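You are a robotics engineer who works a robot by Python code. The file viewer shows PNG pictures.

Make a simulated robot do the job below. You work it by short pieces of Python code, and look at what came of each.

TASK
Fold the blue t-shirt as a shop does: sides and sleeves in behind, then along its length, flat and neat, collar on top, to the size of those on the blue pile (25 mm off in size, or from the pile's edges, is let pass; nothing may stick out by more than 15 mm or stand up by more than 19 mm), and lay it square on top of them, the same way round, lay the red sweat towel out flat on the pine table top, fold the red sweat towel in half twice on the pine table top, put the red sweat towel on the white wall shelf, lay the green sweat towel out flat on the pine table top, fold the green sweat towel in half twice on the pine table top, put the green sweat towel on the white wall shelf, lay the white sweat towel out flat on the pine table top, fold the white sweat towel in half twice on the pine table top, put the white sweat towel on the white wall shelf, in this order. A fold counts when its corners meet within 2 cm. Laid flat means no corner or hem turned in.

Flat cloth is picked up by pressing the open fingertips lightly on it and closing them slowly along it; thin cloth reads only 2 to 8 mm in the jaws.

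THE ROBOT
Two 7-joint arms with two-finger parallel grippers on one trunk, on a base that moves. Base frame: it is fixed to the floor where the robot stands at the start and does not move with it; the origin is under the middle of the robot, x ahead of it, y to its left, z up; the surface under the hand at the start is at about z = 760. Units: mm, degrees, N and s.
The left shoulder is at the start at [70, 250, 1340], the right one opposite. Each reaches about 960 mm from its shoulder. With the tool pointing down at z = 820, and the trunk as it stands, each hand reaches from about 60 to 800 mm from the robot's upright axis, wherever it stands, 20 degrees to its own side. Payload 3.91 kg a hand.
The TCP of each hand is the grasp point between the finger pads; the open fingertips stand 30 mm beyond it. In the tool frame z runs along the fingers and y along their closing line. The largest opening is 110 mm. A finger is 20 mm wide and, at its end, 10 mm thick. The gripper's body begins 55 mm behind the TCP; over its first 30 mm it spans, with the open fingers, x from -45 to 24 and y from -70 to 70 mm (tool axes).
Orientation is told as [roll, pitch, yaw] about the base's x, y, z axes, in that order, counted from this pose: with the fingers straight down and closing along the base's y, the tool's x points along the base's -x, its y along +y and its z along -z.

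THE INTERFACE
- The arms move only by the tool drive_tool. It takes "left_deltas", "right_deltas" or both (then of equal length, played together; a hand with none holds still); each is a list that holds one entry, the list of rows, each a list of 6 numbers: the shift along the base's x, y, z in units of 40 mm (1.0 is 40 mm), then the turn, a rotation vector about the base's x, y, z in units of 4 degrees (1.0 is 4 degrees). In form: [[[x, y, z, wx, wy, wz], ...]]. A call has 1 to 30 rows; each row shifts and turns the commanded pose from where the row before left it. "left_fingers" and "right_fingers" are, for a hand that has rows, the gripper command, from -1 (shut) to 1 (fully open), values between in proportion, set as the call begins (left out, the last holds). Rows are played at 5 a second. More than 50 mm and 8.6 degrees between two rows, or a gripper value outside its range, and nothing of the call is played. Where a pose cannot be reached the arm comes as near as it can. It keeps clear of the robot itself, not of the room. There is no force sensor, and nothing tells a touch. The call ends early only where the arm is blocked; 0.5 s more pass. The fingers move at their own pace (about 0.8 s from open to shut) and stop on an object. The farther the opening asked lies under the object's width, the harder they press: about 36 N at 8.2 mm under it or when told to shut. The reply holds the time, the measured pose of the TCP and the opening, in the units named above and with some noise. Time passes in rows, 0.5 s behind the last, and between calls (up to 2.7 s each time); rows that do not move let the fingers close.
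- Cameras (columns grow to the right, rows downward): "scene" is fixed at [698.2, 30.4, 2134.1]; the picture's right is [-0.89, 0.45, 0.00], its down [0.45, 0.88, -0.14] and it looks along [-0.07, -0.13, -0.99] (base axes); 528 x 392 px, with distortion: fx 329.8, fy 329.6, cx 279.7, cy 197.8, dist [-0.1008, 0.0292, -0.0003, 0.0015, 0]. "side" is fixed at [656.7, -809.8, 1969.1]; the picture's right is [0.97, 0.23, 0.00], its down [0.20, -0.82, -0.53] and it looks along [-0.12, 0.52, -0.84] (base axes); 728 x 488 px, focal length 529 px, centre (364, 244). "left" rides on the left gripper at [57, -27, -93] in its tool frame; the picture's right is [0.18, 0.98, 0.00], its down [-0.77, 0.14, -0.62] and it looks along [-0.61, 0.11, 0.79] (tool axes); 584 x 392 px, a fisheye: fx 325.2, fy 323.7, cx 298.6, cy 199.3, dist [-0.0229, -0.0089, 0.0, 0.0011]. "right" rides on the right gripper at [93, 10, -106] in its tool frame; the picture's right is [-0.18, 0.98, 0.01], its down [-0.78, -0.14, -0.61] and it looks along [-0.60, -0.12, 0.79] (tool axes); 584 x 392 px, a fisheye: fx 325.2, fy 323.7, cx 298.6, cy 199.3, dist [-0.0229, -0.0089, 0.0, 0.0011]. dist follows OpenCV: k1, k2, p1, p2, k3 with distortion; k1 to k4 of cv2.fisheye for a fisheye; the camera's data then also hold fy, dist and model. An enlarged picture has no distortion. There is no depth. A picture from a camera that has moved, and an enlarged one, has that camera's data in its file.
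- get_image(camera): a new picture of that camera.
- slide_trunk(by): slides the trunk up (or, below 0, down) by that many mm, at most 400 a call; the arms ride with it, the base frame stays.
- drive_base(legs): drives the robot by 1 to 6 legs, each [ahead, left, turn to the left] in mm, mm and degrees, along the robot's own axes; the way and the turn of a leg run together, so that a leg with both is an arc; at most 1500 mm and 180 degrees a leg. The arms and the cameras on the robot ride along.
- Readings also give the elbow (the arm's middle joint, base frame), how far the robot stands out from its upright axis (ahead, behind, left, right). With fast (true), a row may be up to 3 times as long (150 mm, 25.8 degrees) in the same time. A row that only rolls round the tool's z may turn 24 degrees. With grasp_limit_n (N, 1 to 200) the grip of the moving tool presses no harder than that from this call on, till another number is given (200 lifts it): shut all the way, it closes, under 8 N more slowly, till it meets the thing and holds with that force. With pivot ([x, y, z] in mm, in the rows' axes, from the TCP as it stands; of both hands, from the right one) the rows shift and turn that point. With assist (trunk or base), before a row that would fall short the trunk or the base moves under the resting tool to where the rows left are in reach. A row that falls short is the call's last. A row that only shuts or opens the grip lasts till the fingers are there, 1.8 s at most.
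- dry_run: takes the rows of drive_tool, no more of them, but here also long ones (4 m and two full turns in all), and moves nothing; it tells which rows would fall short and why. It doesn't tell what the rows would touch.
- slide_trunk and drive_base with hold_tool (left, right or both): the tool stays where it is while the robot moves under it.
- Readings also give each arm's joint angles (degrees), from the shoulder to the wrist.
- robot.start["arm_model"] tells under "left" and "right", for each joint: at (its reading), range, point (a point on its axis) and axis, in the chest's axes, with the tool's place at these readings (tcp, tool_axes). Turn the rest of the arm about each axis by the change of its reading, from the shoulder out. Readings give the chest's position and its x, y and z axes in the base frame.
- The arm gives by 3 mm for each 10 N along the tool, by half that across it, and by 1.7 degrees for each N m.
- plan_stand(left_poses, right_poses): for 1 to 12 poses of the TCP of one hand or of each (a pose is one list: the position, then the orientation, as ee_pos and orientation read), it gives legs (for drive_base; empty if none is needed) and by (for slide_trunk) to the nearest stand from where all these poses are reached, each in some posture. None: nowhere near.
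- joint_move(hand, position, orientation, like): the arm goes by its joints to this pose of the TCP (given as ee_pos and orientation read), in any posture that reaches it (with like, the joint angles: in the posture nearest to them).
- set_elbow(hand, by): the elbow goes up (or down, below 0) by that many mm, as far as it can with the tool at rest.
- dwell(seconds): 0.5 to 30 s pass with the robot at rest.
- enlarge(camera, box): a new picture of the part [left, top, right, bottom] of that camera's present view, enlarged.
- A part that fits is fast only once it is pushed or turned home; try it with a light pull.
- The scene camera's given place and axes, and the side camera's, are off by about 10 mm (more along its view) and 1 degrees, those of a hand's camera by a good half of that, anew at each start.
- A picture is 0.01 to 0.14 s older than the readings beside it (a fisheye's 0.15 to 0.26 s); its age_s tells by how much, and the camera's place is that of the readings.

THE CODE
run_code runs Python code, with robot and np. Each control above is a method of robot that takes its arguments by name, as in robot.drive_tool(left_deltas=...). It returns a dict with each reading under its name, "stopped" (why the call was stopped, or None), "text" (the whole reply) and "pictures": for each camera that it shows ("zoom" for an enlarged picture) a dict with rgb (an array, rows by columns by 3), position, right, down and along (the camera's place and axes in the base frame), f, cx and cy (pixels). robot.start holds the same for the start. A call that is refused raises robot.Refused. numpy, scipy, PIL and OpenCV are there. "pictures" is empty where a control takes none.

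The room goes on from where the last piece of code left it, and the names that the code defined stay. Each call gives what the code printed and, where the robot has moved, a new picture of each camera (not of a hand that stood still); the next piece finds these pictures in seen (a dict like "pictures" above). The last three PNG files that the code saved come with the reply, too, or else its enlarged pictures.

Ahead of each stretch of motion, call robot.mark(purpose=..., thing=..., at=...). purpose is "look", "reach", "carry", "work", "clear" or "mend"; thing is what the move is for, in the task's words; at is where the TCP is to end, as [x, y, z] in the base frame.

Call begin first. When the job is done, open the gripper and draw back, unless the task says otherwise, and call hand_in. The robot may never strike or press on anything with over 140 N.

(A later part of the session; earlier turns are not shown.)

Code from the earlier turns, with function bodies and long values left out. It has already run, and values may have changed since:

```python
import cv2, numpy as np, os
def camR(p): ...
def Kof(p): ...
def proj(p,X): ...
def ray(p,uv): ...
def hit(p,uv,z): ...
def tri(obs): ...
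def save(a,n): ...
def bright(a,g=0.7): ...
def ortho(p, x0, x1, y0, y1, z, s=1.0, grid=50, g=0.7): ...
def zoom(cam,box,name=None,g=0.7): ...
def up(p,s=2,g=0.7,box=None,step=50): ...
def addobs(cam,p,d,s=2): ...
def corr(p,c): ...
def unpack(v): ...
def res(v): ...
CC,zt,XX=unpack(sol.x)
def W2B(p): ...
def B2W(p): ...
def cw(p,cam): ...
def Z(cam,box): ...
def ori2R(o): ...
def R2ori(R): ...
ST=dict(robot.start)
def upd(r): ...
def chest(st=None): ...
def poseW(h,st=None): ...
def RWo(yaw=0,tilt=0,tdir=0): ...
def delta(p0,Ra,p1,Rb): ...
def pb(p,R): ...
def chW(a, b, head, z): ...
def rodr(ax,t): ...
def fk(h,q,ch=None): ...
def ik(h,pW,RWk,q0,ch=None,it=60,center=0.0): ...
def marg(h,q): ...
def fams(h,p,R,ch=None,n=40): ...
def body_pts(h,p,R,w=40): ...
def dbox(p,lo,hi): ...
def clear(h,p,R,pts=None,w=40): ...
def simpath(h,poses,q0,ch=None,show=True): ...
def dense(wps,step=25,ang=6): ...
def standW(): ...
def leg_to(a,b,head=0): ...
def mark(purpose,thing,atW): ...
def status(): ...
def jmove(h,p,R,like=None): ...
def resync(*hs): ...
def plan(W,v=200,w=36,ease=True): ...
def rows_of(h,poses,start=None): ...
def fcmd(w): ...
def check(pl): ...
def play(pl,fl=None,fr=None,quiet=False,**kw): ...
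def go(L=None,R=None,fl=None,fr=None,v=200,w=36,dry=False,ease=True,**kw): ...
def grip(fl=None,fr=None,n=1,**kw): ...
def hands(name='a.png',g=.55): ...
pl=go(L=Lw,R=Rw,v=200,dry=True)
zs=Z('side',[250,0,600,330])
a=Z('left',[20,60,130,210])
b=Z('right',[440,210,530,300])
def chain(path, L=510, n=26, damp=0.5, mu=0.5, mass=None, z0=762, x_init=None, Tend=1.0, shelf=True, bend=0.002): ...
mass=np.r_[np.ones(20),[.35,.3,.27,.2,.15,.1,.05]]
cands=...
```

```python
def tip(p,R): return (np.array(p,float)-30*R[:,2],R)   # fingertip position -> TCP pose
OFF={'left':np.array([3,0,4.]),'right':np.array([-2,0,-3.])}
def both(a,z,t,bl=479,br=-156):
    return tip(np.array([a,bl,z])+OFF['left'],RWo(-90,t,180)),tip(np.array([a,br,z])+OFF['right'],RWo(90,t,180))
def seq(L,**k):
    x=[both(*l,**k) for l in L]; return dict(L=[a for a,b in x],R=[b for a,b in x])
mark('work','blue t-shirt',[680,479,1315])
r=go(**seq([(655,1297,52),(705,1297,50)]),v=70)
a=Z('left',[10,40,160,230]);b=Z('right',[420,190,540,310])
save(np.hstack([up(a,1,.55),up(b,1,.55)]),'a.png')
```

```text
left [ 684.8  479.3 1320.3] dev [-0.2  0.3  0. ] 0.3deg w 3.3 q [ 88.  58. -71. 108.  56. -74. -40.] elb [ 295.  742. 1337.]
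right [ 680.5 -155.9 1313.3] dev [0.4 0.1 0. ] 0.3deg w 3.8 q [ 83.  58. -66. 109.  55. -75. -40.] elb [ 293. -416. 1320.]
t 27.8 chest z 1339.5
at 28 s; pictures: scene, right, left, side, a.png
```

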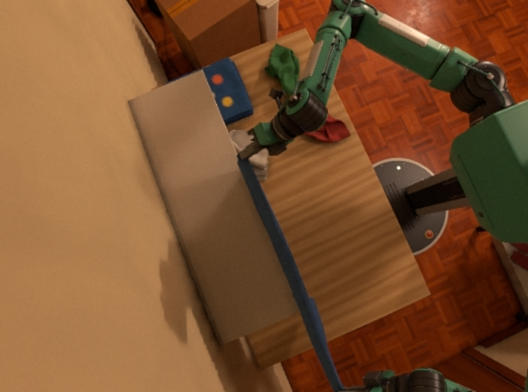

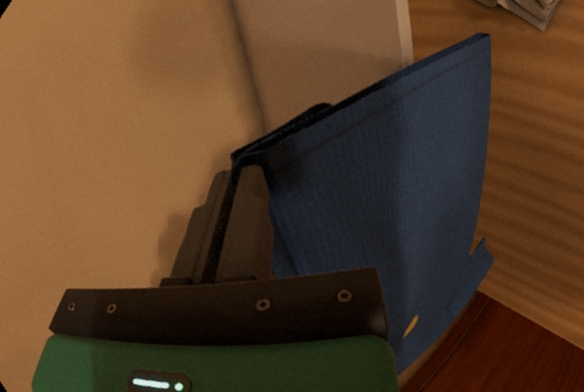

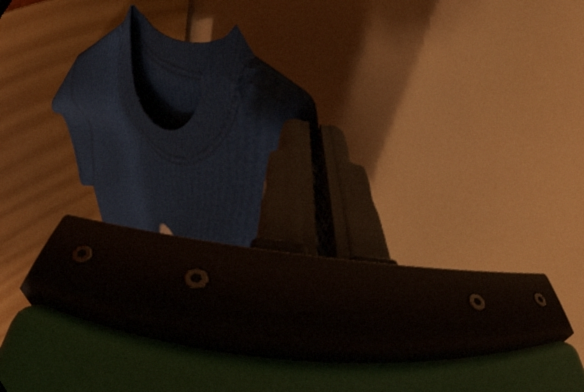

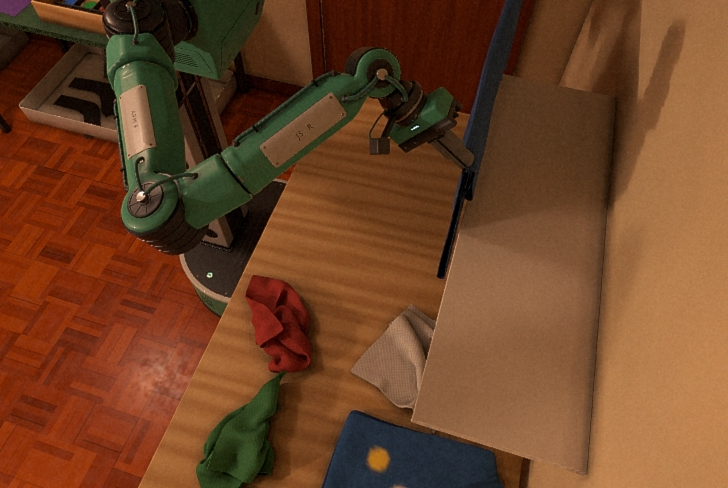

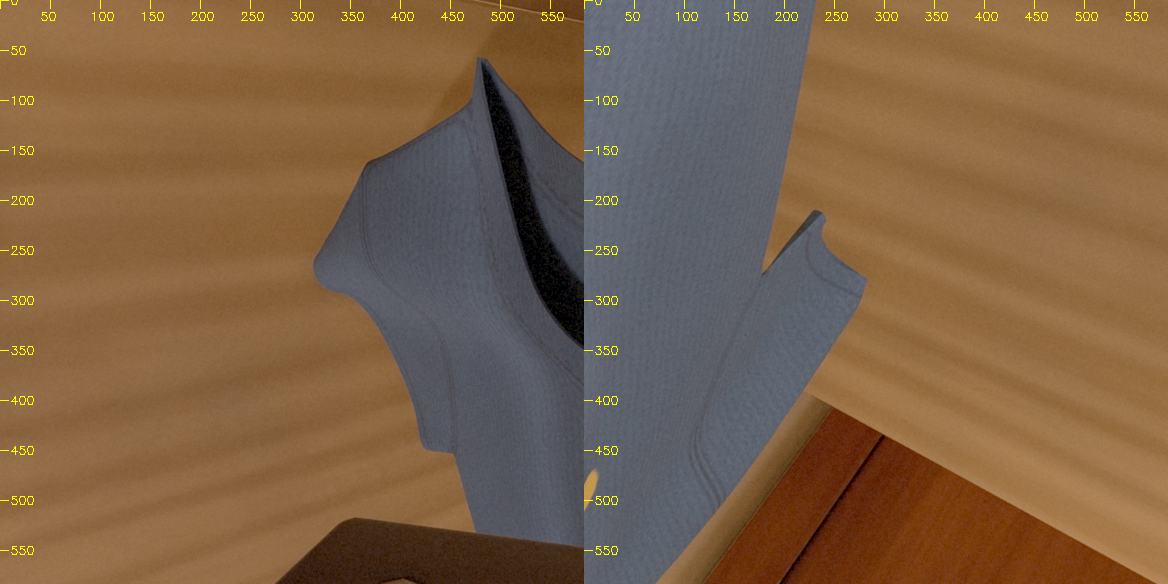

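```python
print('tip',tri([(a,(316,272)),(b,(282,278))]))
print('low corner',tri([(a,(424,449)),(b,(234,210))]))
print('armpit',tri([(a,(454,453)),(b,(178,274))]))
print('hem',tri([(cw(seen['side'],'side'),(442,277)),(cw(seen['right'],'right'),(487,35))]))
s1=Z('scene',[230,140,370,392]);save(up(s1,2),'a.png')
a2=Z('left',[30,60,110,140]);b2=Z('right',[460,225,510,285]);save(np.hstack([up(a2,1,.5),up(b2,1,.5)]),'b.png')
```

```text
tip (array([687.9, 338.6, 803.2]), [array([-25.8,   0.6]), array([-24.6,  -8.8])])
low corner (array([701.4, 214.5, 886.3]), [array([-18.2,   2.8]), array([-24.6,  -7.2])])
armpit (array([708.5, 235. , 932.6]), [array([-20.8,   3. ]), array([-26.6,  -8.1])])
hem (array([ 713.2, -166.9,  911.5]), [array([-1. ,  0.6]), array([-1.4,  1. ])])
at 30 s; pictures: a.png, b.png
```

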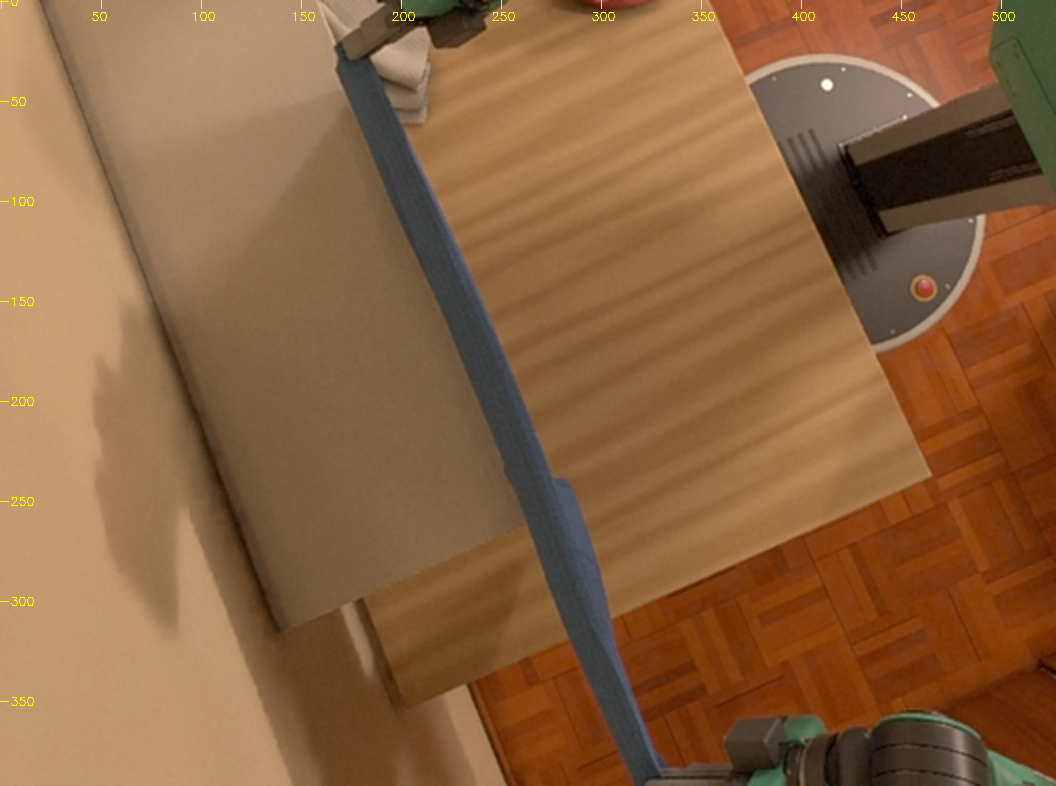

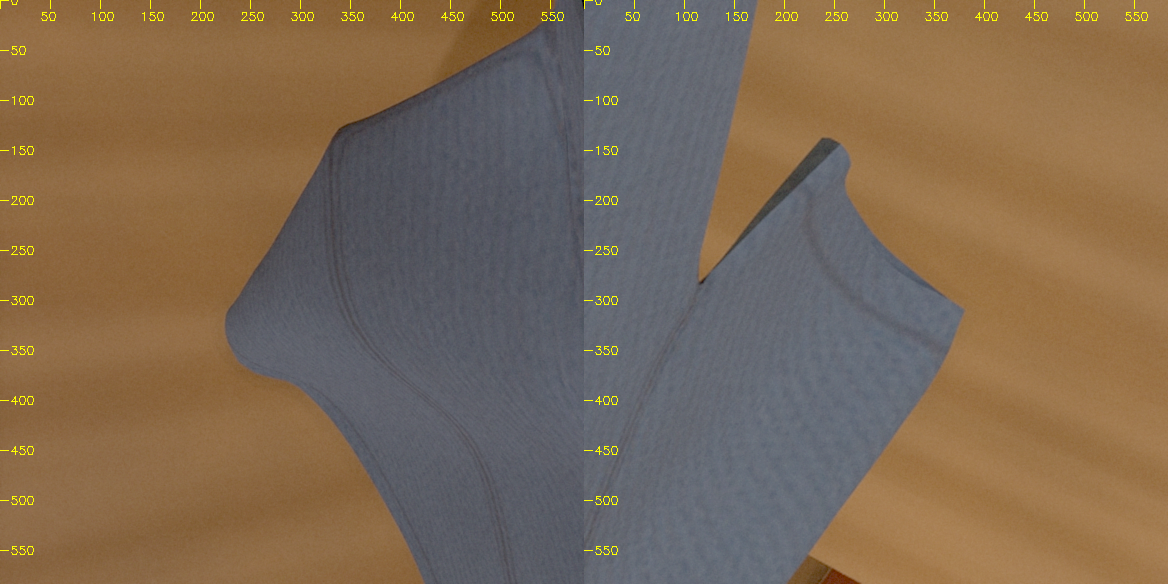

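```python
pl=go(**seq([(688,1272,49),(640,1228,45),(500,1088,24),(400,985,14)]),v=190,dry=True)
mark('work','blue t-shirt',[400,479,1015])
r=play(pl)
s1=Z('side',[280,60,520,330]);save(up(s1,2),'a.png')
```

```text
left err 0 margin 7 clear shelf/wall/table [218.4 274.  268.3] q end [ 58.1  74.9 -83.3 137.   53.4 -74.  -23.2] elbow [ 173.4  796.5 1275.3]
right err 0 margin 7 clear shelf/wall/table [134.3 279.  261.3] q end [ 54.4  76.  -81.  136.8  52.3 -72.6 -24.3] elbow [ 161.4 -467.8 1276.1]
rows 13 dry: every row is in reach
left [ 395.2  479.  1018.7] dev [-0.6 -0.   0.6] 0.1deg w 3.2 q [ 61.  76. -86. 137.  54. -73. -23.] elb [ 171.  796. 1283.]
right [ 390.9 -156.4 1010.6] dev [ 0.1 -0.4 -0.5] 0.2deg w 3.7 q [ 55.  76. -81. 137.  52. -73. -24.] elb [ 161. -470. 1274.]
t 33.1 chest z 1338.8
at 33 s; pictures: scene, right, left, side, a.png
```

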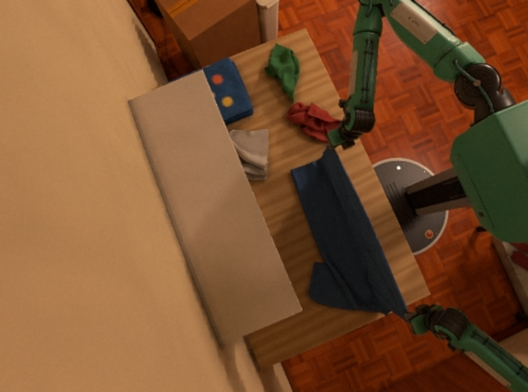

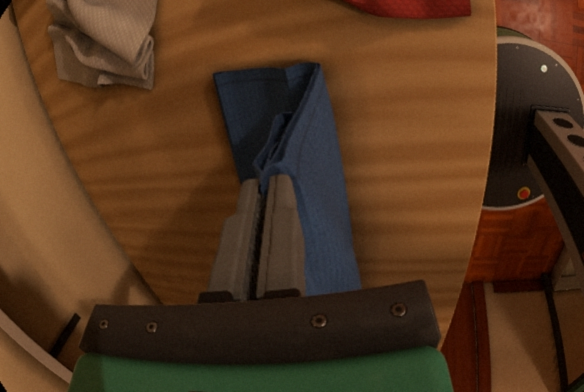

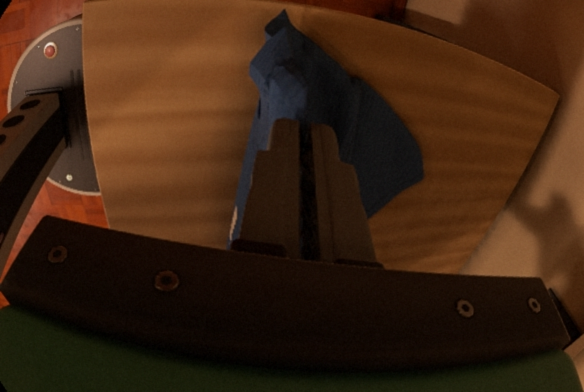

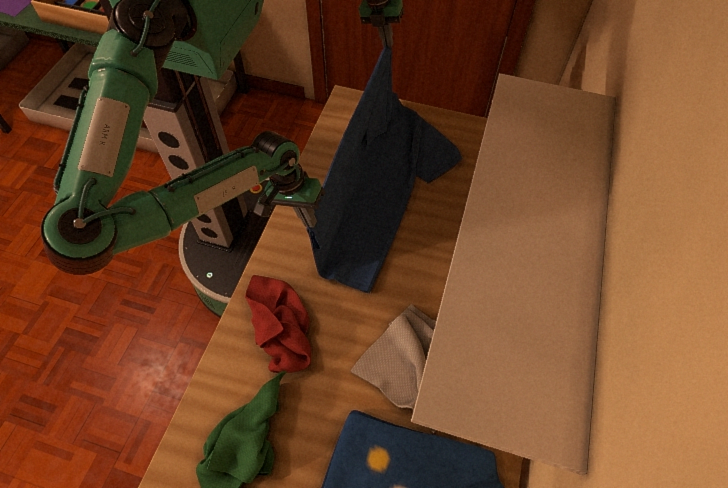

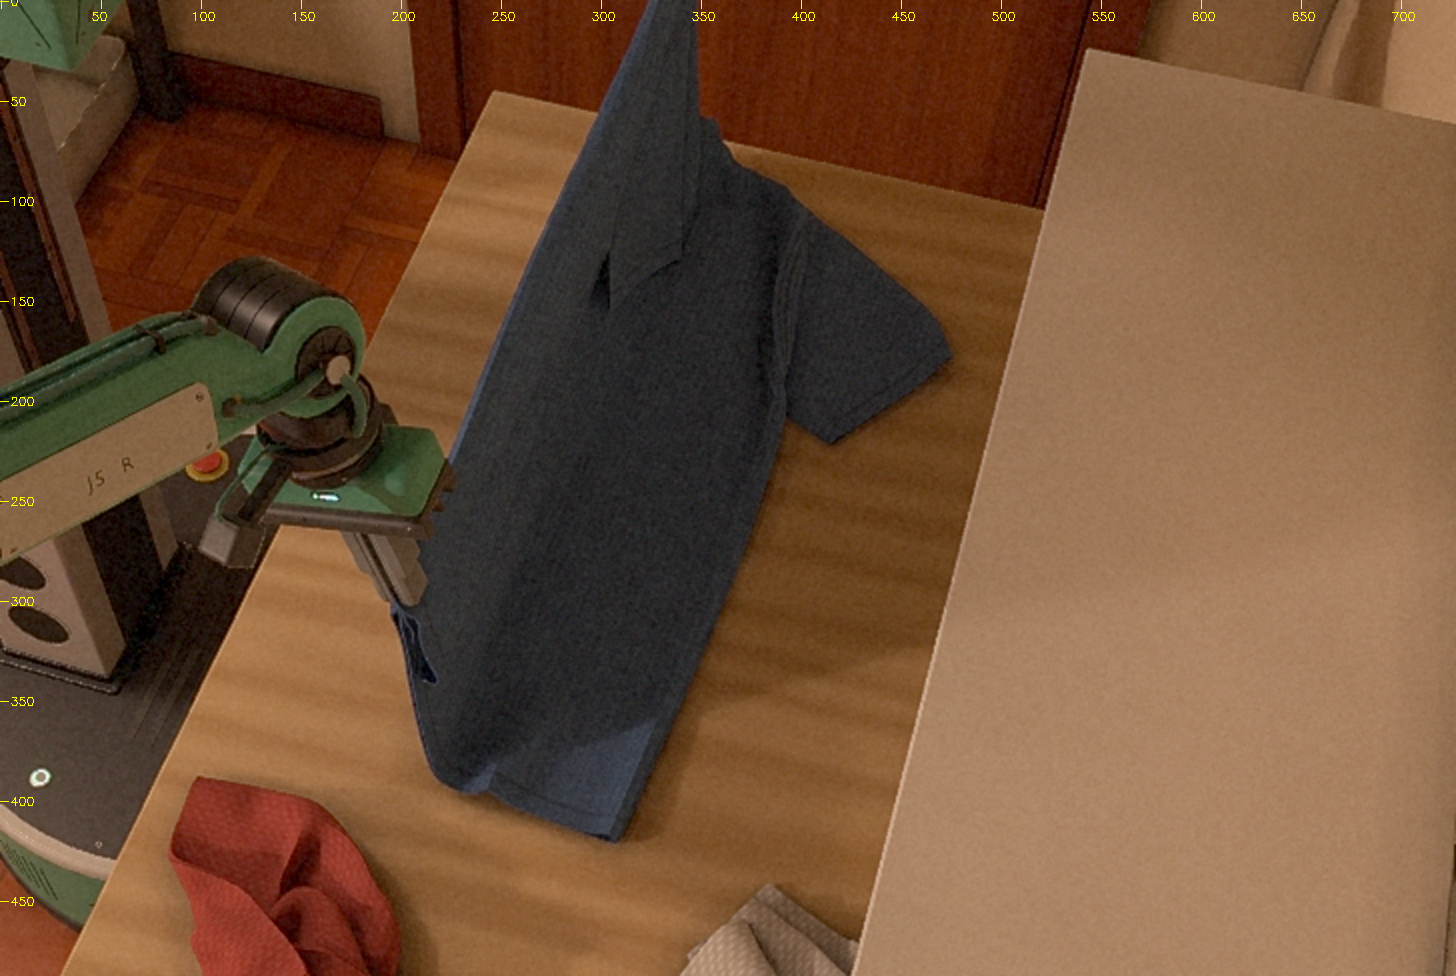

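```python
s2=Z('scene',[270,130,430,340])
save(np.hstack([ortho(s1,200,750,-260,560,763,1.2,g=.55),]),'a.png'); save(ortho(s2,200,750,-260,560,763,1.2,g=.55),'b.png')
b=Z('right',[190,40,370,200]);a=Z('left',[230,0,440,220]);save(np.hstack([up(a,1,.5),up(b,1,.5)]),'c.png')
```

```text
at 34 s; pictures: a.png, b.png, c.png
```

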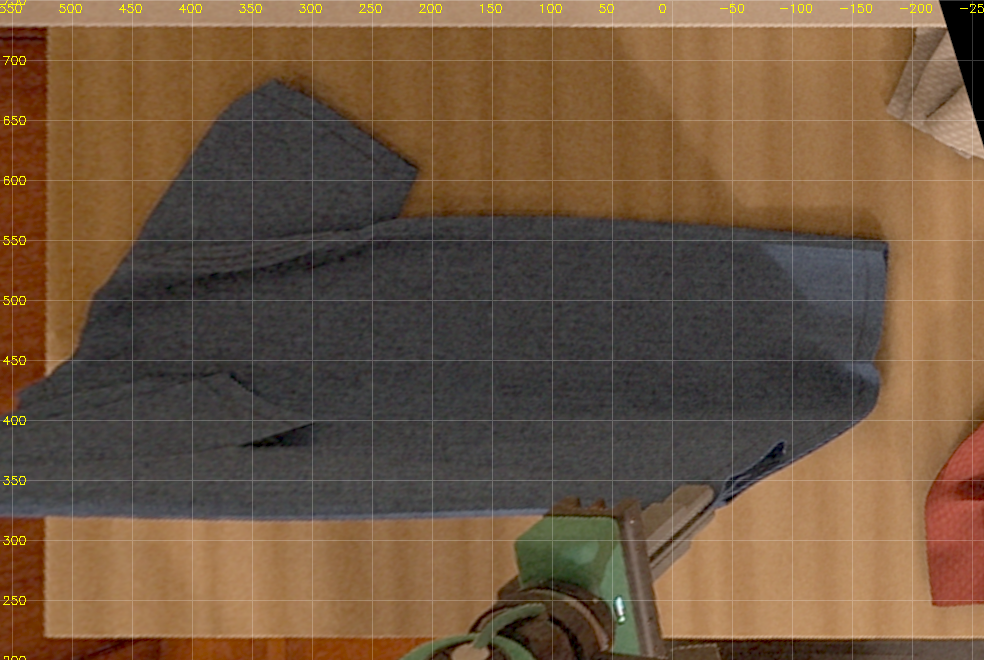

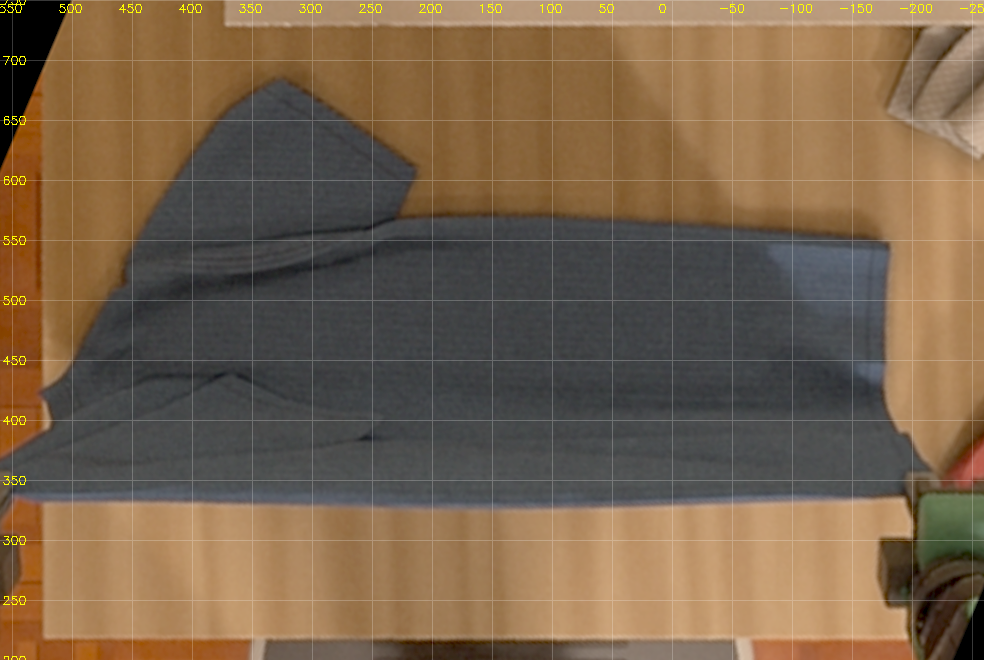

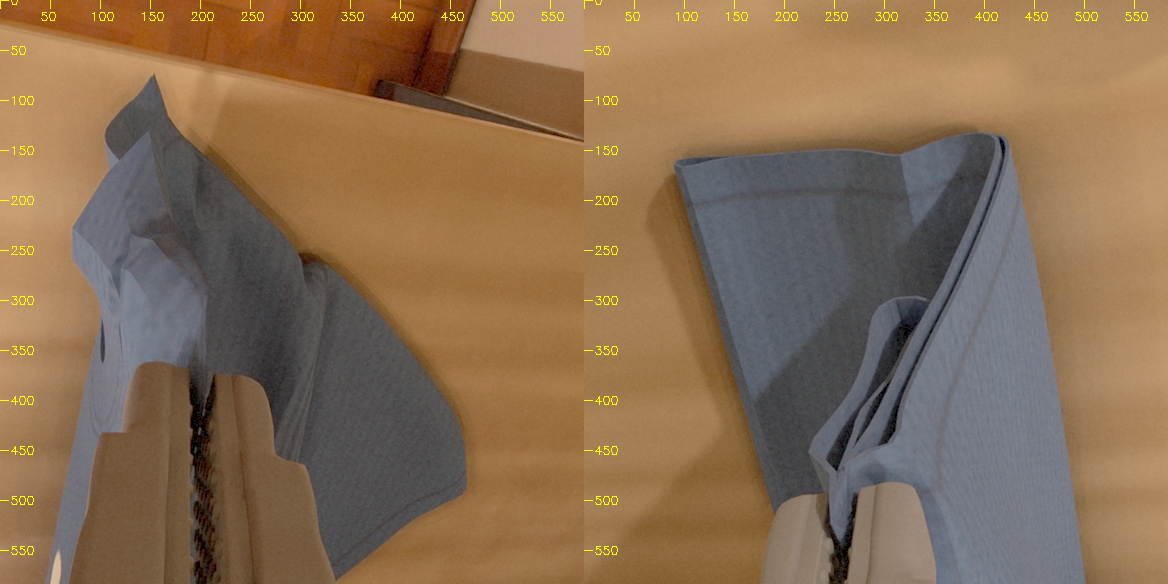

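```python
pl=go(**seq([(292,885,12),(208,797,32),(180,770,46)]),v=170,dry=True)
mark('work','blue t-shirt',[160,479,792])
r=play(pl)
def tops(x0=120,x1=750,y0=-260,y1=580,z=763,s=1.3,g=.55,names=('a.png','b.png')):
    out=[]
    for cam,n in zip(('side','scene'),names):
        p=cw(robot.start['pictures'][cam],cam)
        uv=proj(p,np.array([[x,y,z] for x in(x0,x1) for y in(y0,y1)])); H,Wd=p['rgb'].shape[:2]
        box=[int(max(0,uv[:,0].min())),int(max(0,uv[:,1].min())),int(min(Wd,uv[:,0].max())),int(min(H,uv[:,1].max()))]
        q=Z(cam,box); out.append(q)
        if n: save(ortho(q,x0,x1,y0,y1,z,s,g=g),n)
    return out
s1,s2=tops(); zl,zr=hands('c.png')
```

```text
left err 0 margin 4 clear shelf/wall/table [314.8 552.9  89.2] q end [-11.8  65.2 -82.7 120.3 -57.7 -66.9  27.2] elbow [  30.2  770.2 1155.8]
right err 0 margin 5 clear shelf/wall/table [289.  557.9  85.9] q end [-12.4  65.2 -82.4 118.6 -58.9 -65.8  28.9] elbow [  26.3 -439.5 1158.4]
rows 12 dry: every row is in reach
left [160.8 478.5 795.8] dev [-0.6 -0.5  1. ] 0.2deg w 3.2 q [  12.   64. -111.  120.  -54.  -76.   34.] elb [  99.  765. 1151.]
right [ 156.2 -155.5  788.4] dev [-0.2  0.5  0.6] 0.4deg w 3.7 q [   6.   65. -105.  119.  -56.  -73.   33.] elb [  80. -440. 1151.]
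t 37.0 chest z 1338.9
at 37 s; pictures: scene, right, left, side, a.png, b.png, c.png
```

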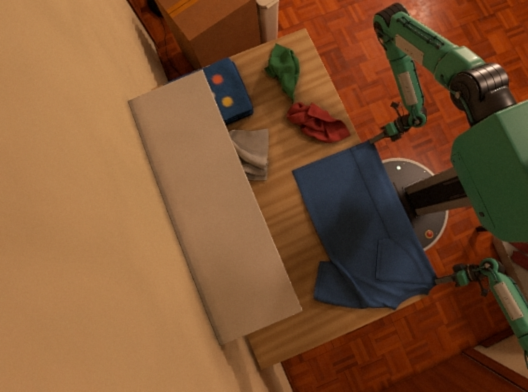

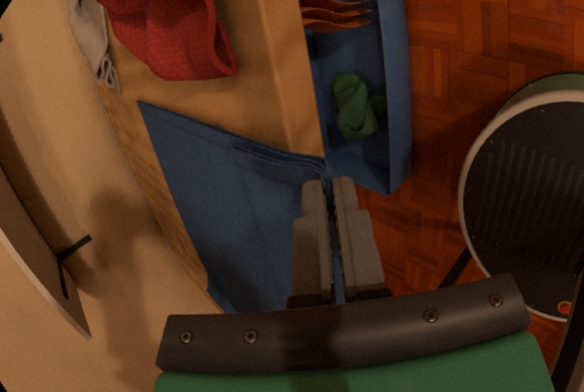

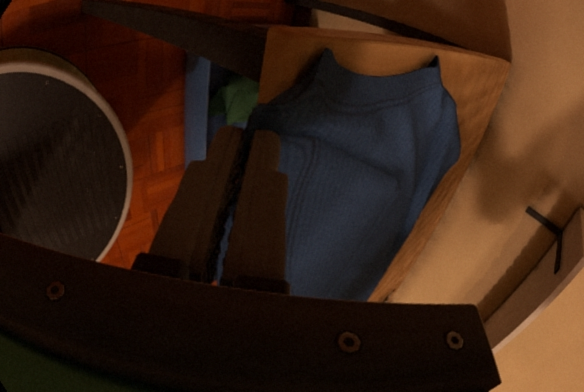

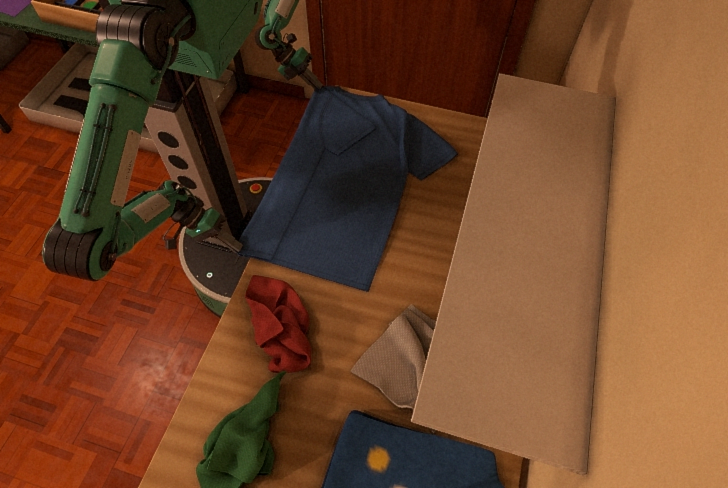

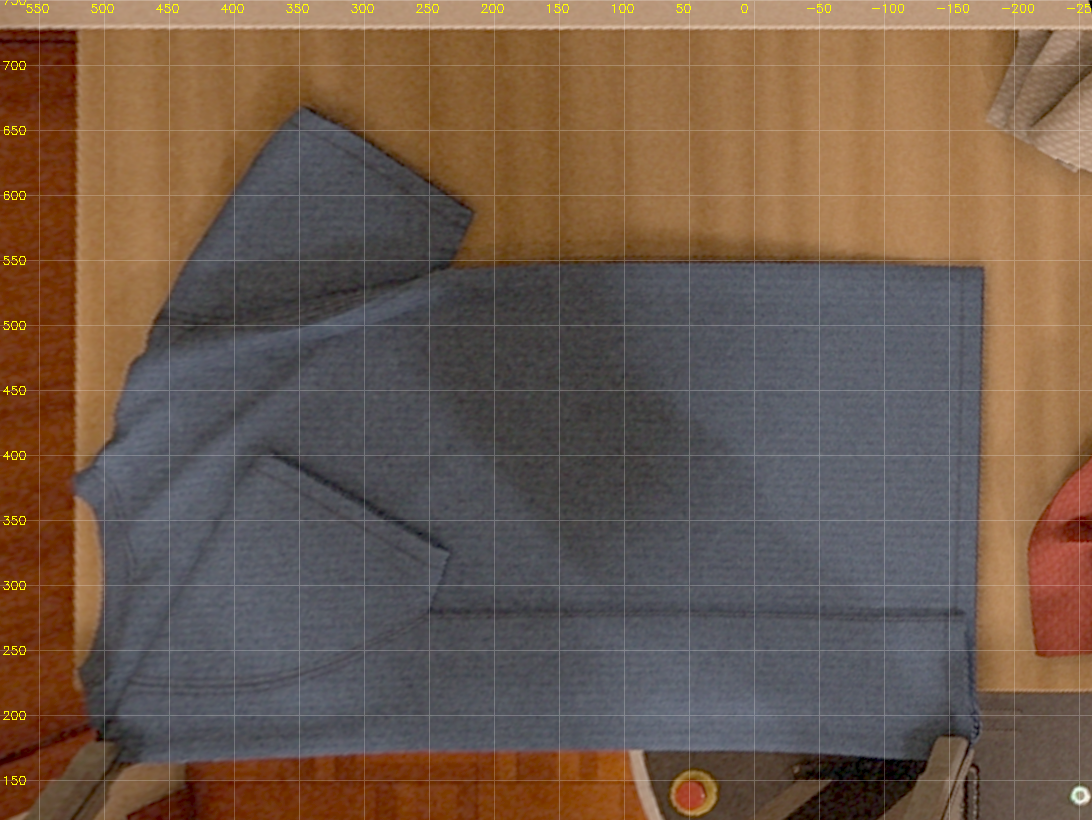

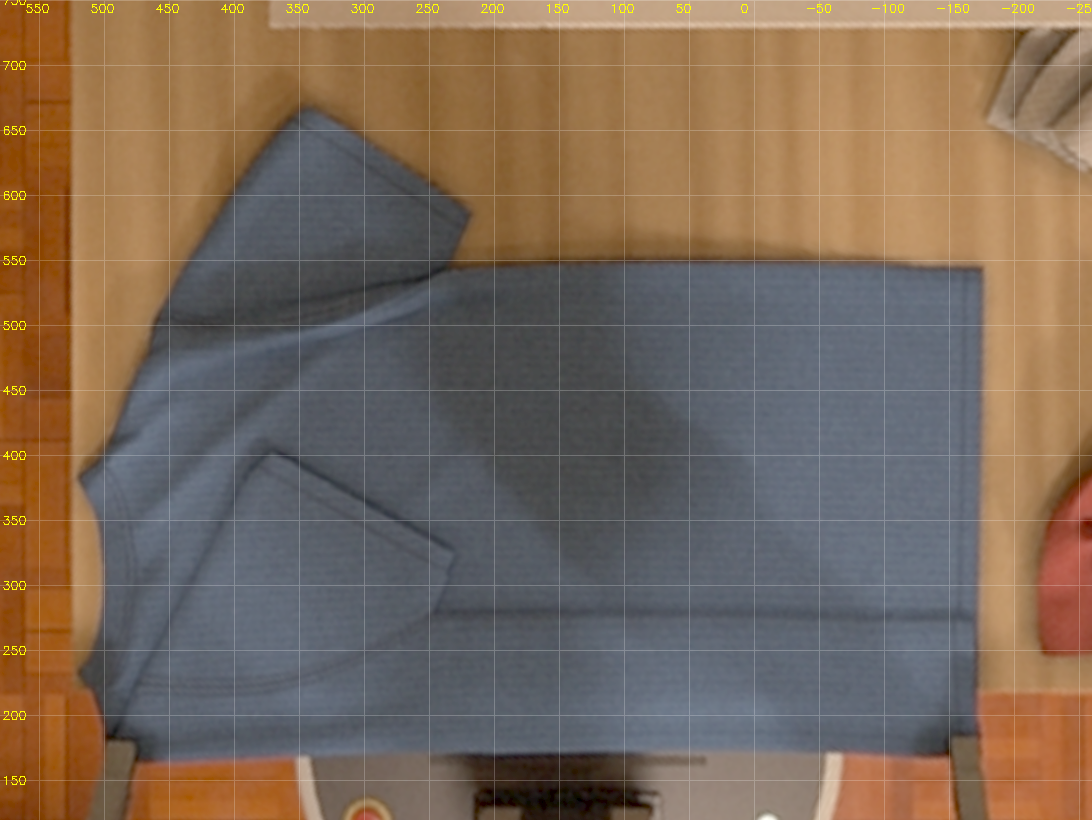

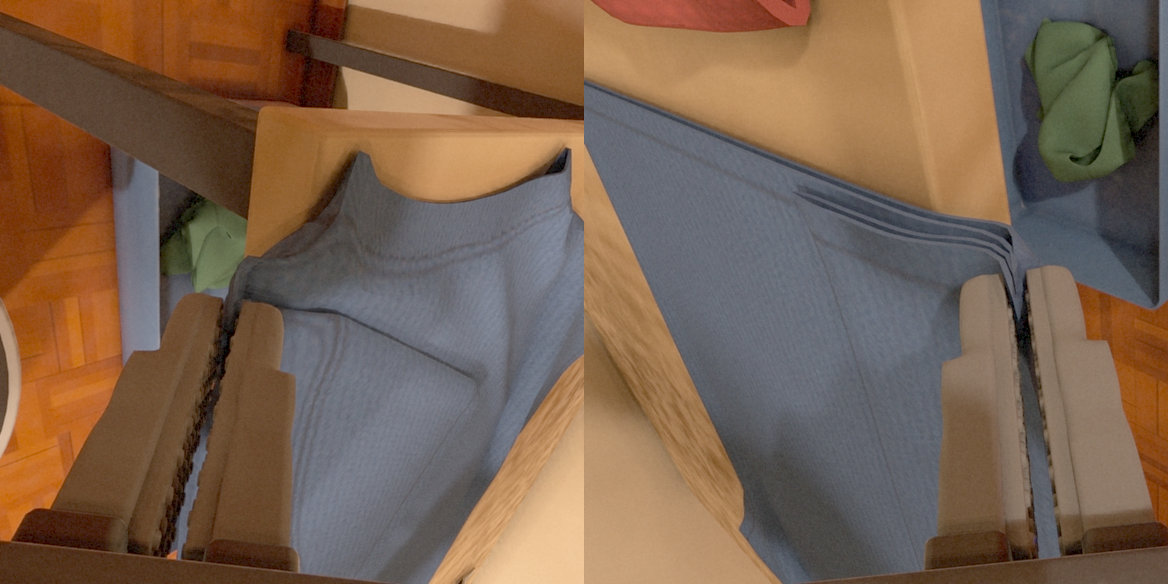

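```python
UL=Z('left',[0,0,400,300]);UR=Z('right',[250,0,584,300])
save(up(UL,2,.5),'a.png');save(up(UR,2,.5),'b.png')
ULr=cw(seen['left'],'left');URr=cw(seen['right'],'right')
```

```text
at 37 s; pictures: a.png, b.png
```

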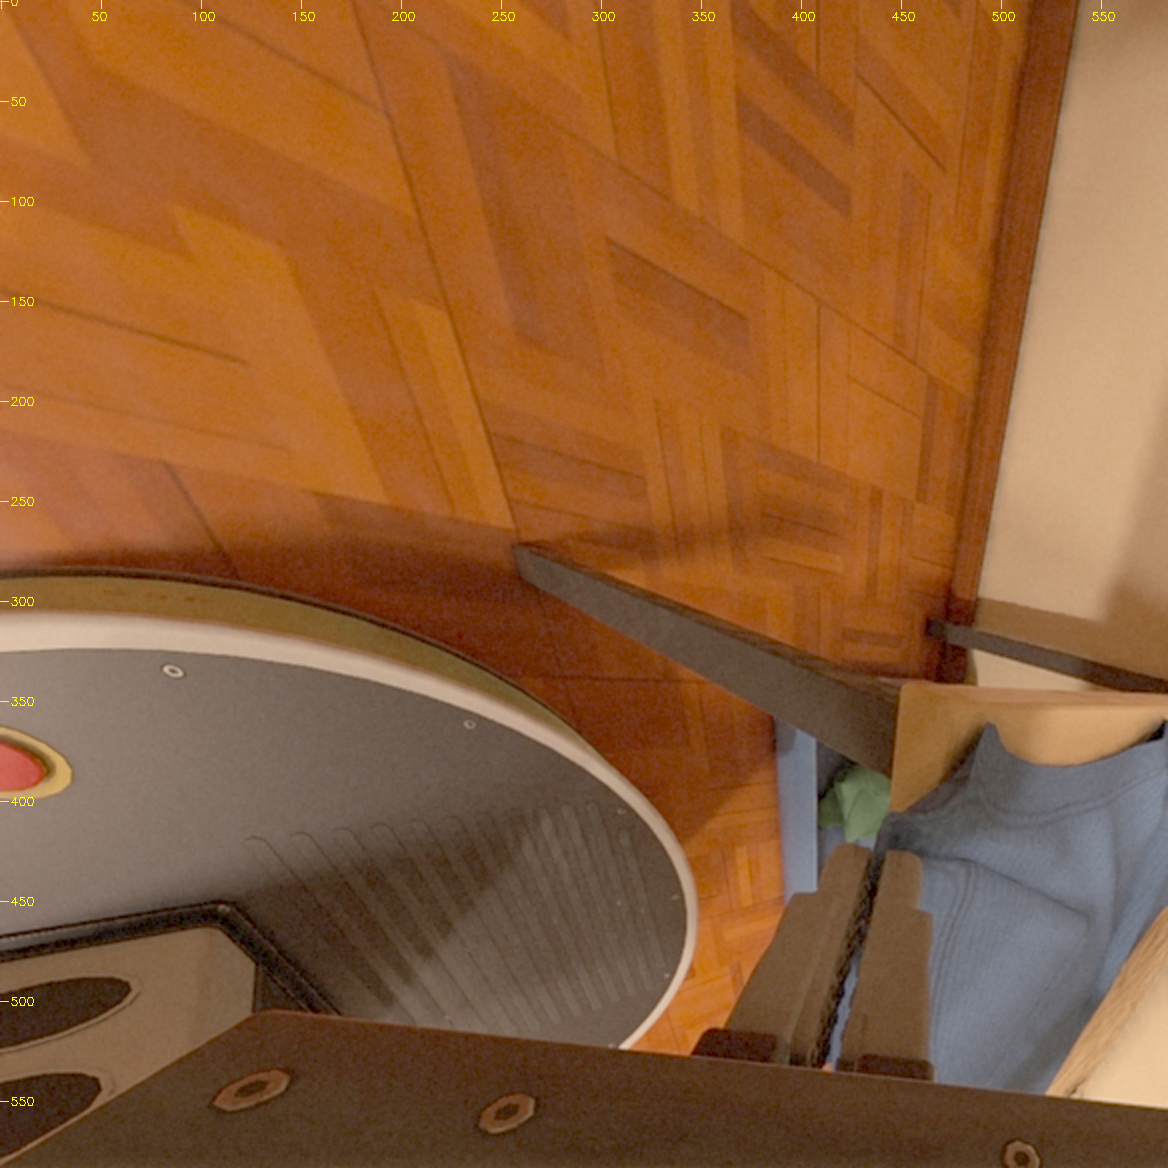

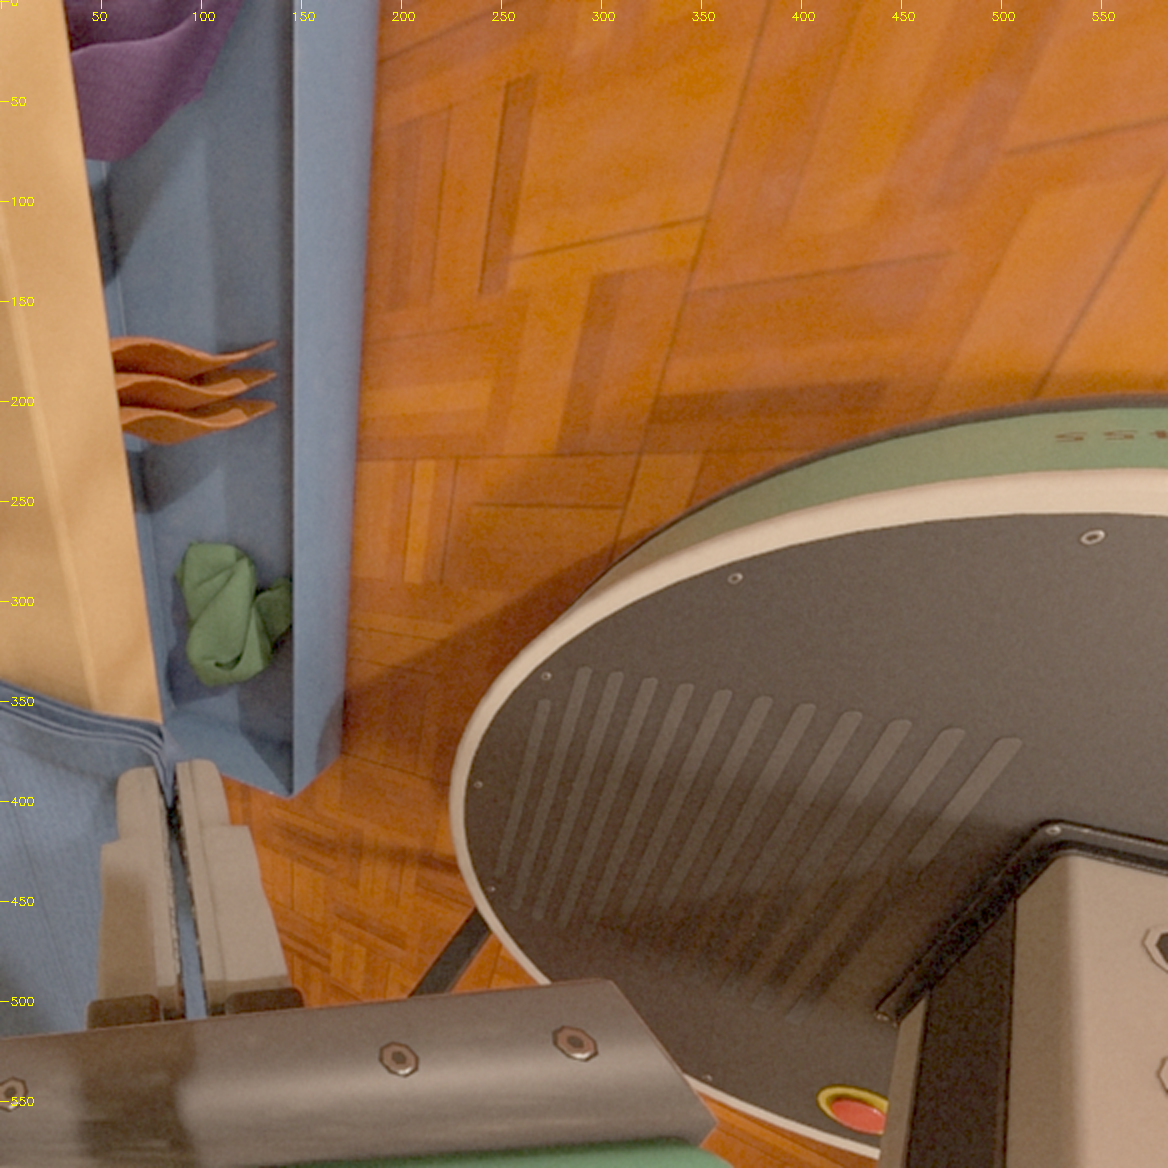

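```python
print('tub foot',hit(UR,[[188,0],[180,210],[171,375]],0))
for z in(100,150,200):print('tub rim',z,hit(UR,[[147,0],[147,398]],z))
print('leg',hit(UL,[[257,272],[261,289]],0),'far leg',hit(UL,[464,312],0))
print('tub foot L',hit(UL,[[388,358],[393,440]],0))
print('wall left', hit(cw(robot.start['pictures']['side'],'side'),[[310,97],[250,85]],0))
```

```text
tub foot [[ 549.9 -455.1    0. ]
 [ 545.6 -105.5    0. ]
 [ 549.4  401.8    0. ]]
tub rim 100 [[ 573.7 -457.7  100. ]
 [ 581.   452.1  100. ]]
tub rim 150 [[ 540.8 -444.8  150. ]
 [ 547.6  405.4  150. ]]
tub rim 200 [[ 507.8 -431.8  200. ]
 [ 514.2  358.7  200. ]]
leg [[260.9 504.7   0. ]
 [258.3 472.6   0. ]] far leg [958.1 497.2   0. ]
tub foot L [[585.3 313.7   0. ]
 [590.5 -53.1   0. ]]
wall left [[-184.7 1208.4    0. ]
 [-525.4 1199.6    0. ]]
at 37 s; pictures: none, as the robot has not moved
```

```python
mark('clear','blue t-shirt',[130,479,800])
grip(30,30,n=1,quiet=True)
a,b=both(150,768,46); a2,b2=both(165,835,36)
Lw=[a,a2,([400,420,885],RWo(-90,8,180)),([600,352,845],RWo(-90)),([643,345,815],RWo(-90))]
Rw=[b,b2,([350,-155,870],RWo(90,10,180)),([490,-158,835],RWo(90)),([521,-160,808],RWo(90))]
r=go(L=Lw[:1],R=Rw[:1],v=120,quiet=True)
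pl=go(L=Lw[1:],R=Rw[1:],dry=True)
```

```text
left err 0 margin 5 clear shelf/wall/table [ 73.9 279.   75. ] q end [ 57.1  24.7 -84.6  64.2  66.2 -69.9 -47.5] elbow [ 376.5  564.1 1139.9]
right err 0 margin 7 clear shelf/wall/table [168.2 401.   68. ] q end [ 45.1  49.3 -78.1  89.   60.8 -67.3 -47.5] elbow [ 260.1 -375.  1149.7]
rows 16 dry: every row is in reach
at 39 s; pictures: scene, right, left, side
```

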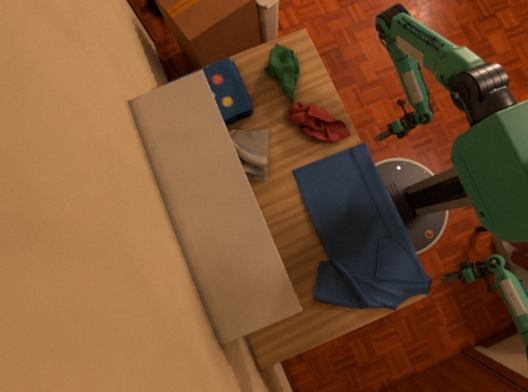

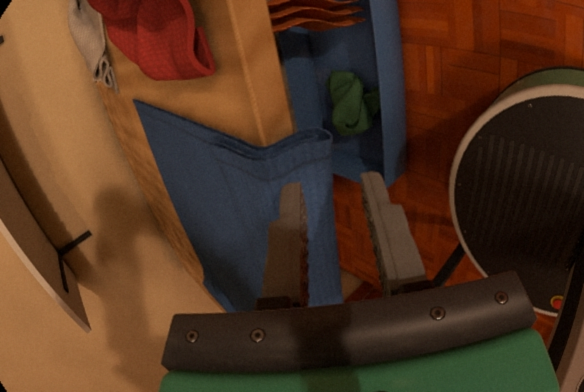

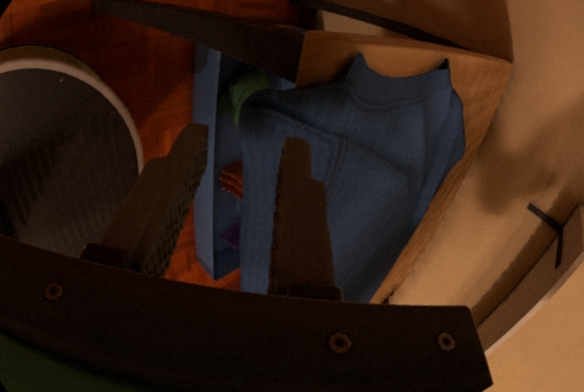

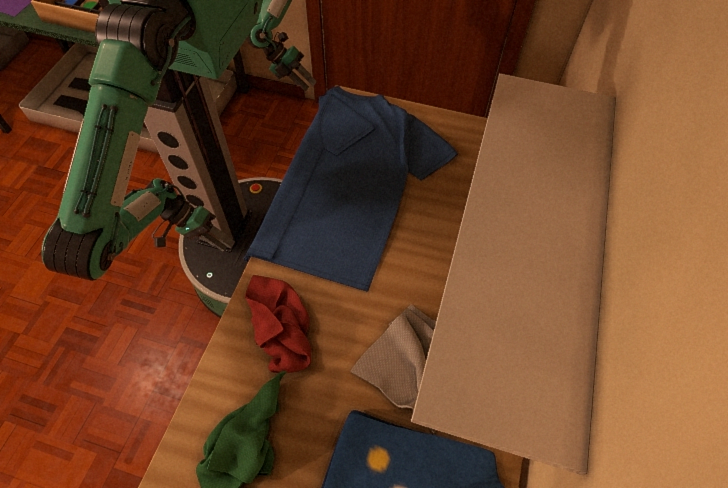

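```python
mark('reach','blue t-shirt',[643,345,796])
r=play(pl,44,44)
zl,zr=hands('c.png')
a=ortho(cw(seen['left'],'left'),520,720,250,450,763,2.5,grid=20,g=.5); b=ortho(cw(seen['right'],'right'),420,620,-260,-60,763,2.5,grid=20,g=.5)
save(np.hstack([a,b]),'b.png')
```

```text
left [643.2 345.1 814.7] dev [ 0.2  0.1 -0.3] 0.1deg w 44.2 q [ 59.  26. -88.  66.  68. -68. -46.] elb [ 381.  570. 1150.]
right [ 520.9 -160.7  807.2] dev [-0.1 -0.7 -0.8] 0.3deg w 43.7 q [ 52.  50. -88.  91.  63. -63. -44.] elb [ 276. -384. 1173.]
t 43.0 chest z 1340.0
at 43 s; pictures: scene, right, left, side, c.png, b.png
```

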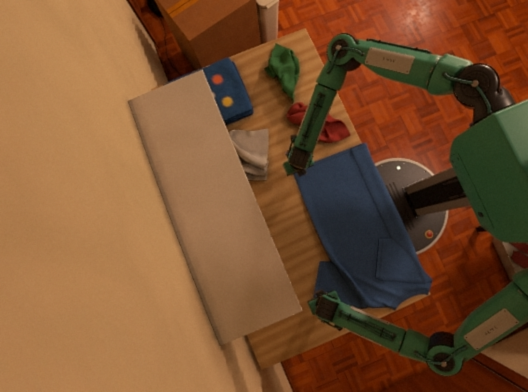

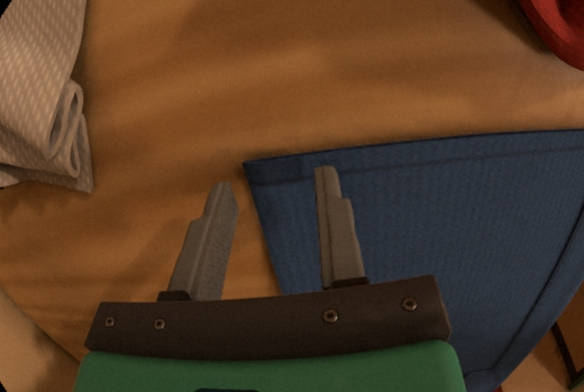

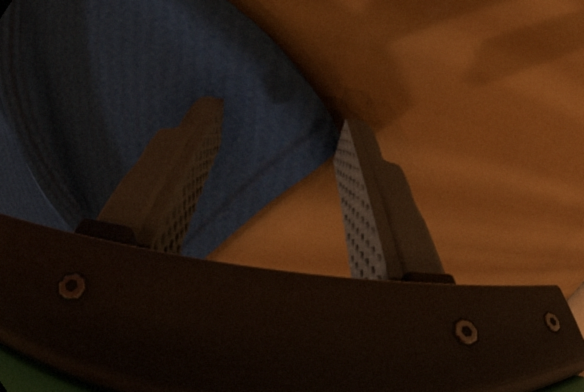

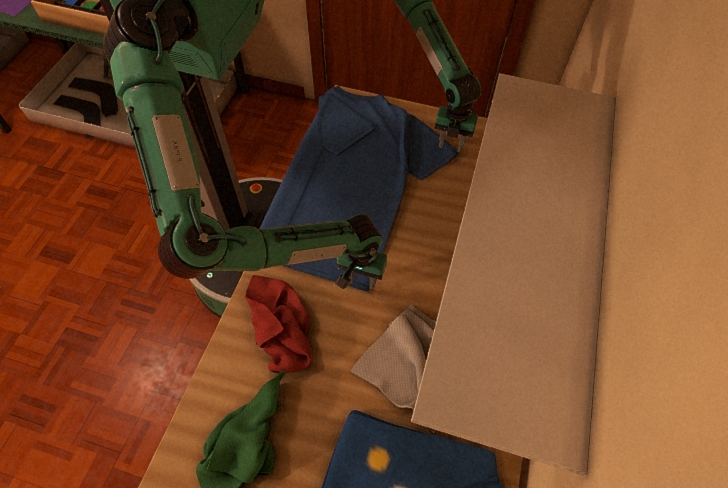

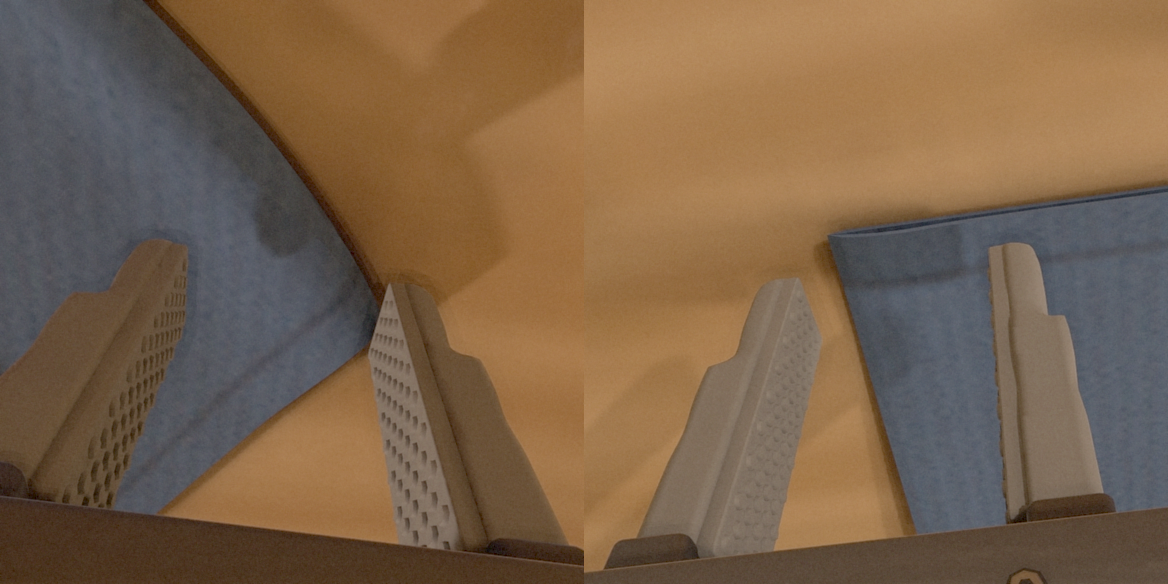

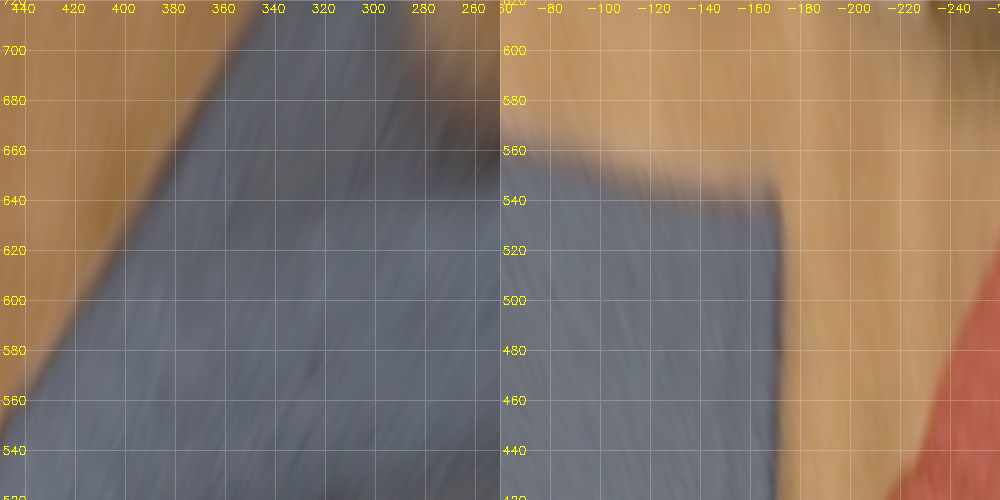

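```python
CCg=dict(CC)
def fingerpts(h,w=None):
    p,R=poseW(h);w=ST[h+'_grip_width'] if w is None else w
    return np.array([p+R@[x,s*w/2,30] for s in(-1,1) for x in(10,-10)])
rawl=zoom('left',[140,30,440,250]);rawr=zoom('right',[150,90,390,290])
for h,raw in(('left',rawl),('right',rawr)):
    print(h,'corr',proj(cw(raw,h),fingerpts(h)).round().tolist())
    CC[h]=np.zeros(6);print(h,'raw',proj(cw(raw,h),fingerpts(h)).round().tolist());CC[h]=CCg[h]
save(up(rawl,2,.5),'a.png');save(up(rawr,2,.5),'c.png')
a=ortho(zl,560,720,280,420,763,4,grid=20,g=.5); b=ortho(zr,440,600,-220,-80,763,4,grid=20,g=.5)
save(np.hstack([a,b]),'b.png')
```

```text
left corr [[177.0, 243.0], [175.0, 325.0], [379.0, 279.0], [357.0, 355.0]]
left raw [[177.0, 236.0], [175.0, 318.0], [375.0, 271.0], [355.0, 346.0]]
right corr [[216.0, 274.0], [240.0, 337.0], [394.0, 246.0], [407.0, 313.0]]
right raw [[195.0, 282.0], [222.0, 348.0], [384.0, 252.0], [399.0, 322.0]]
at 43 s; pictures: a.png, c.png, b.png
```

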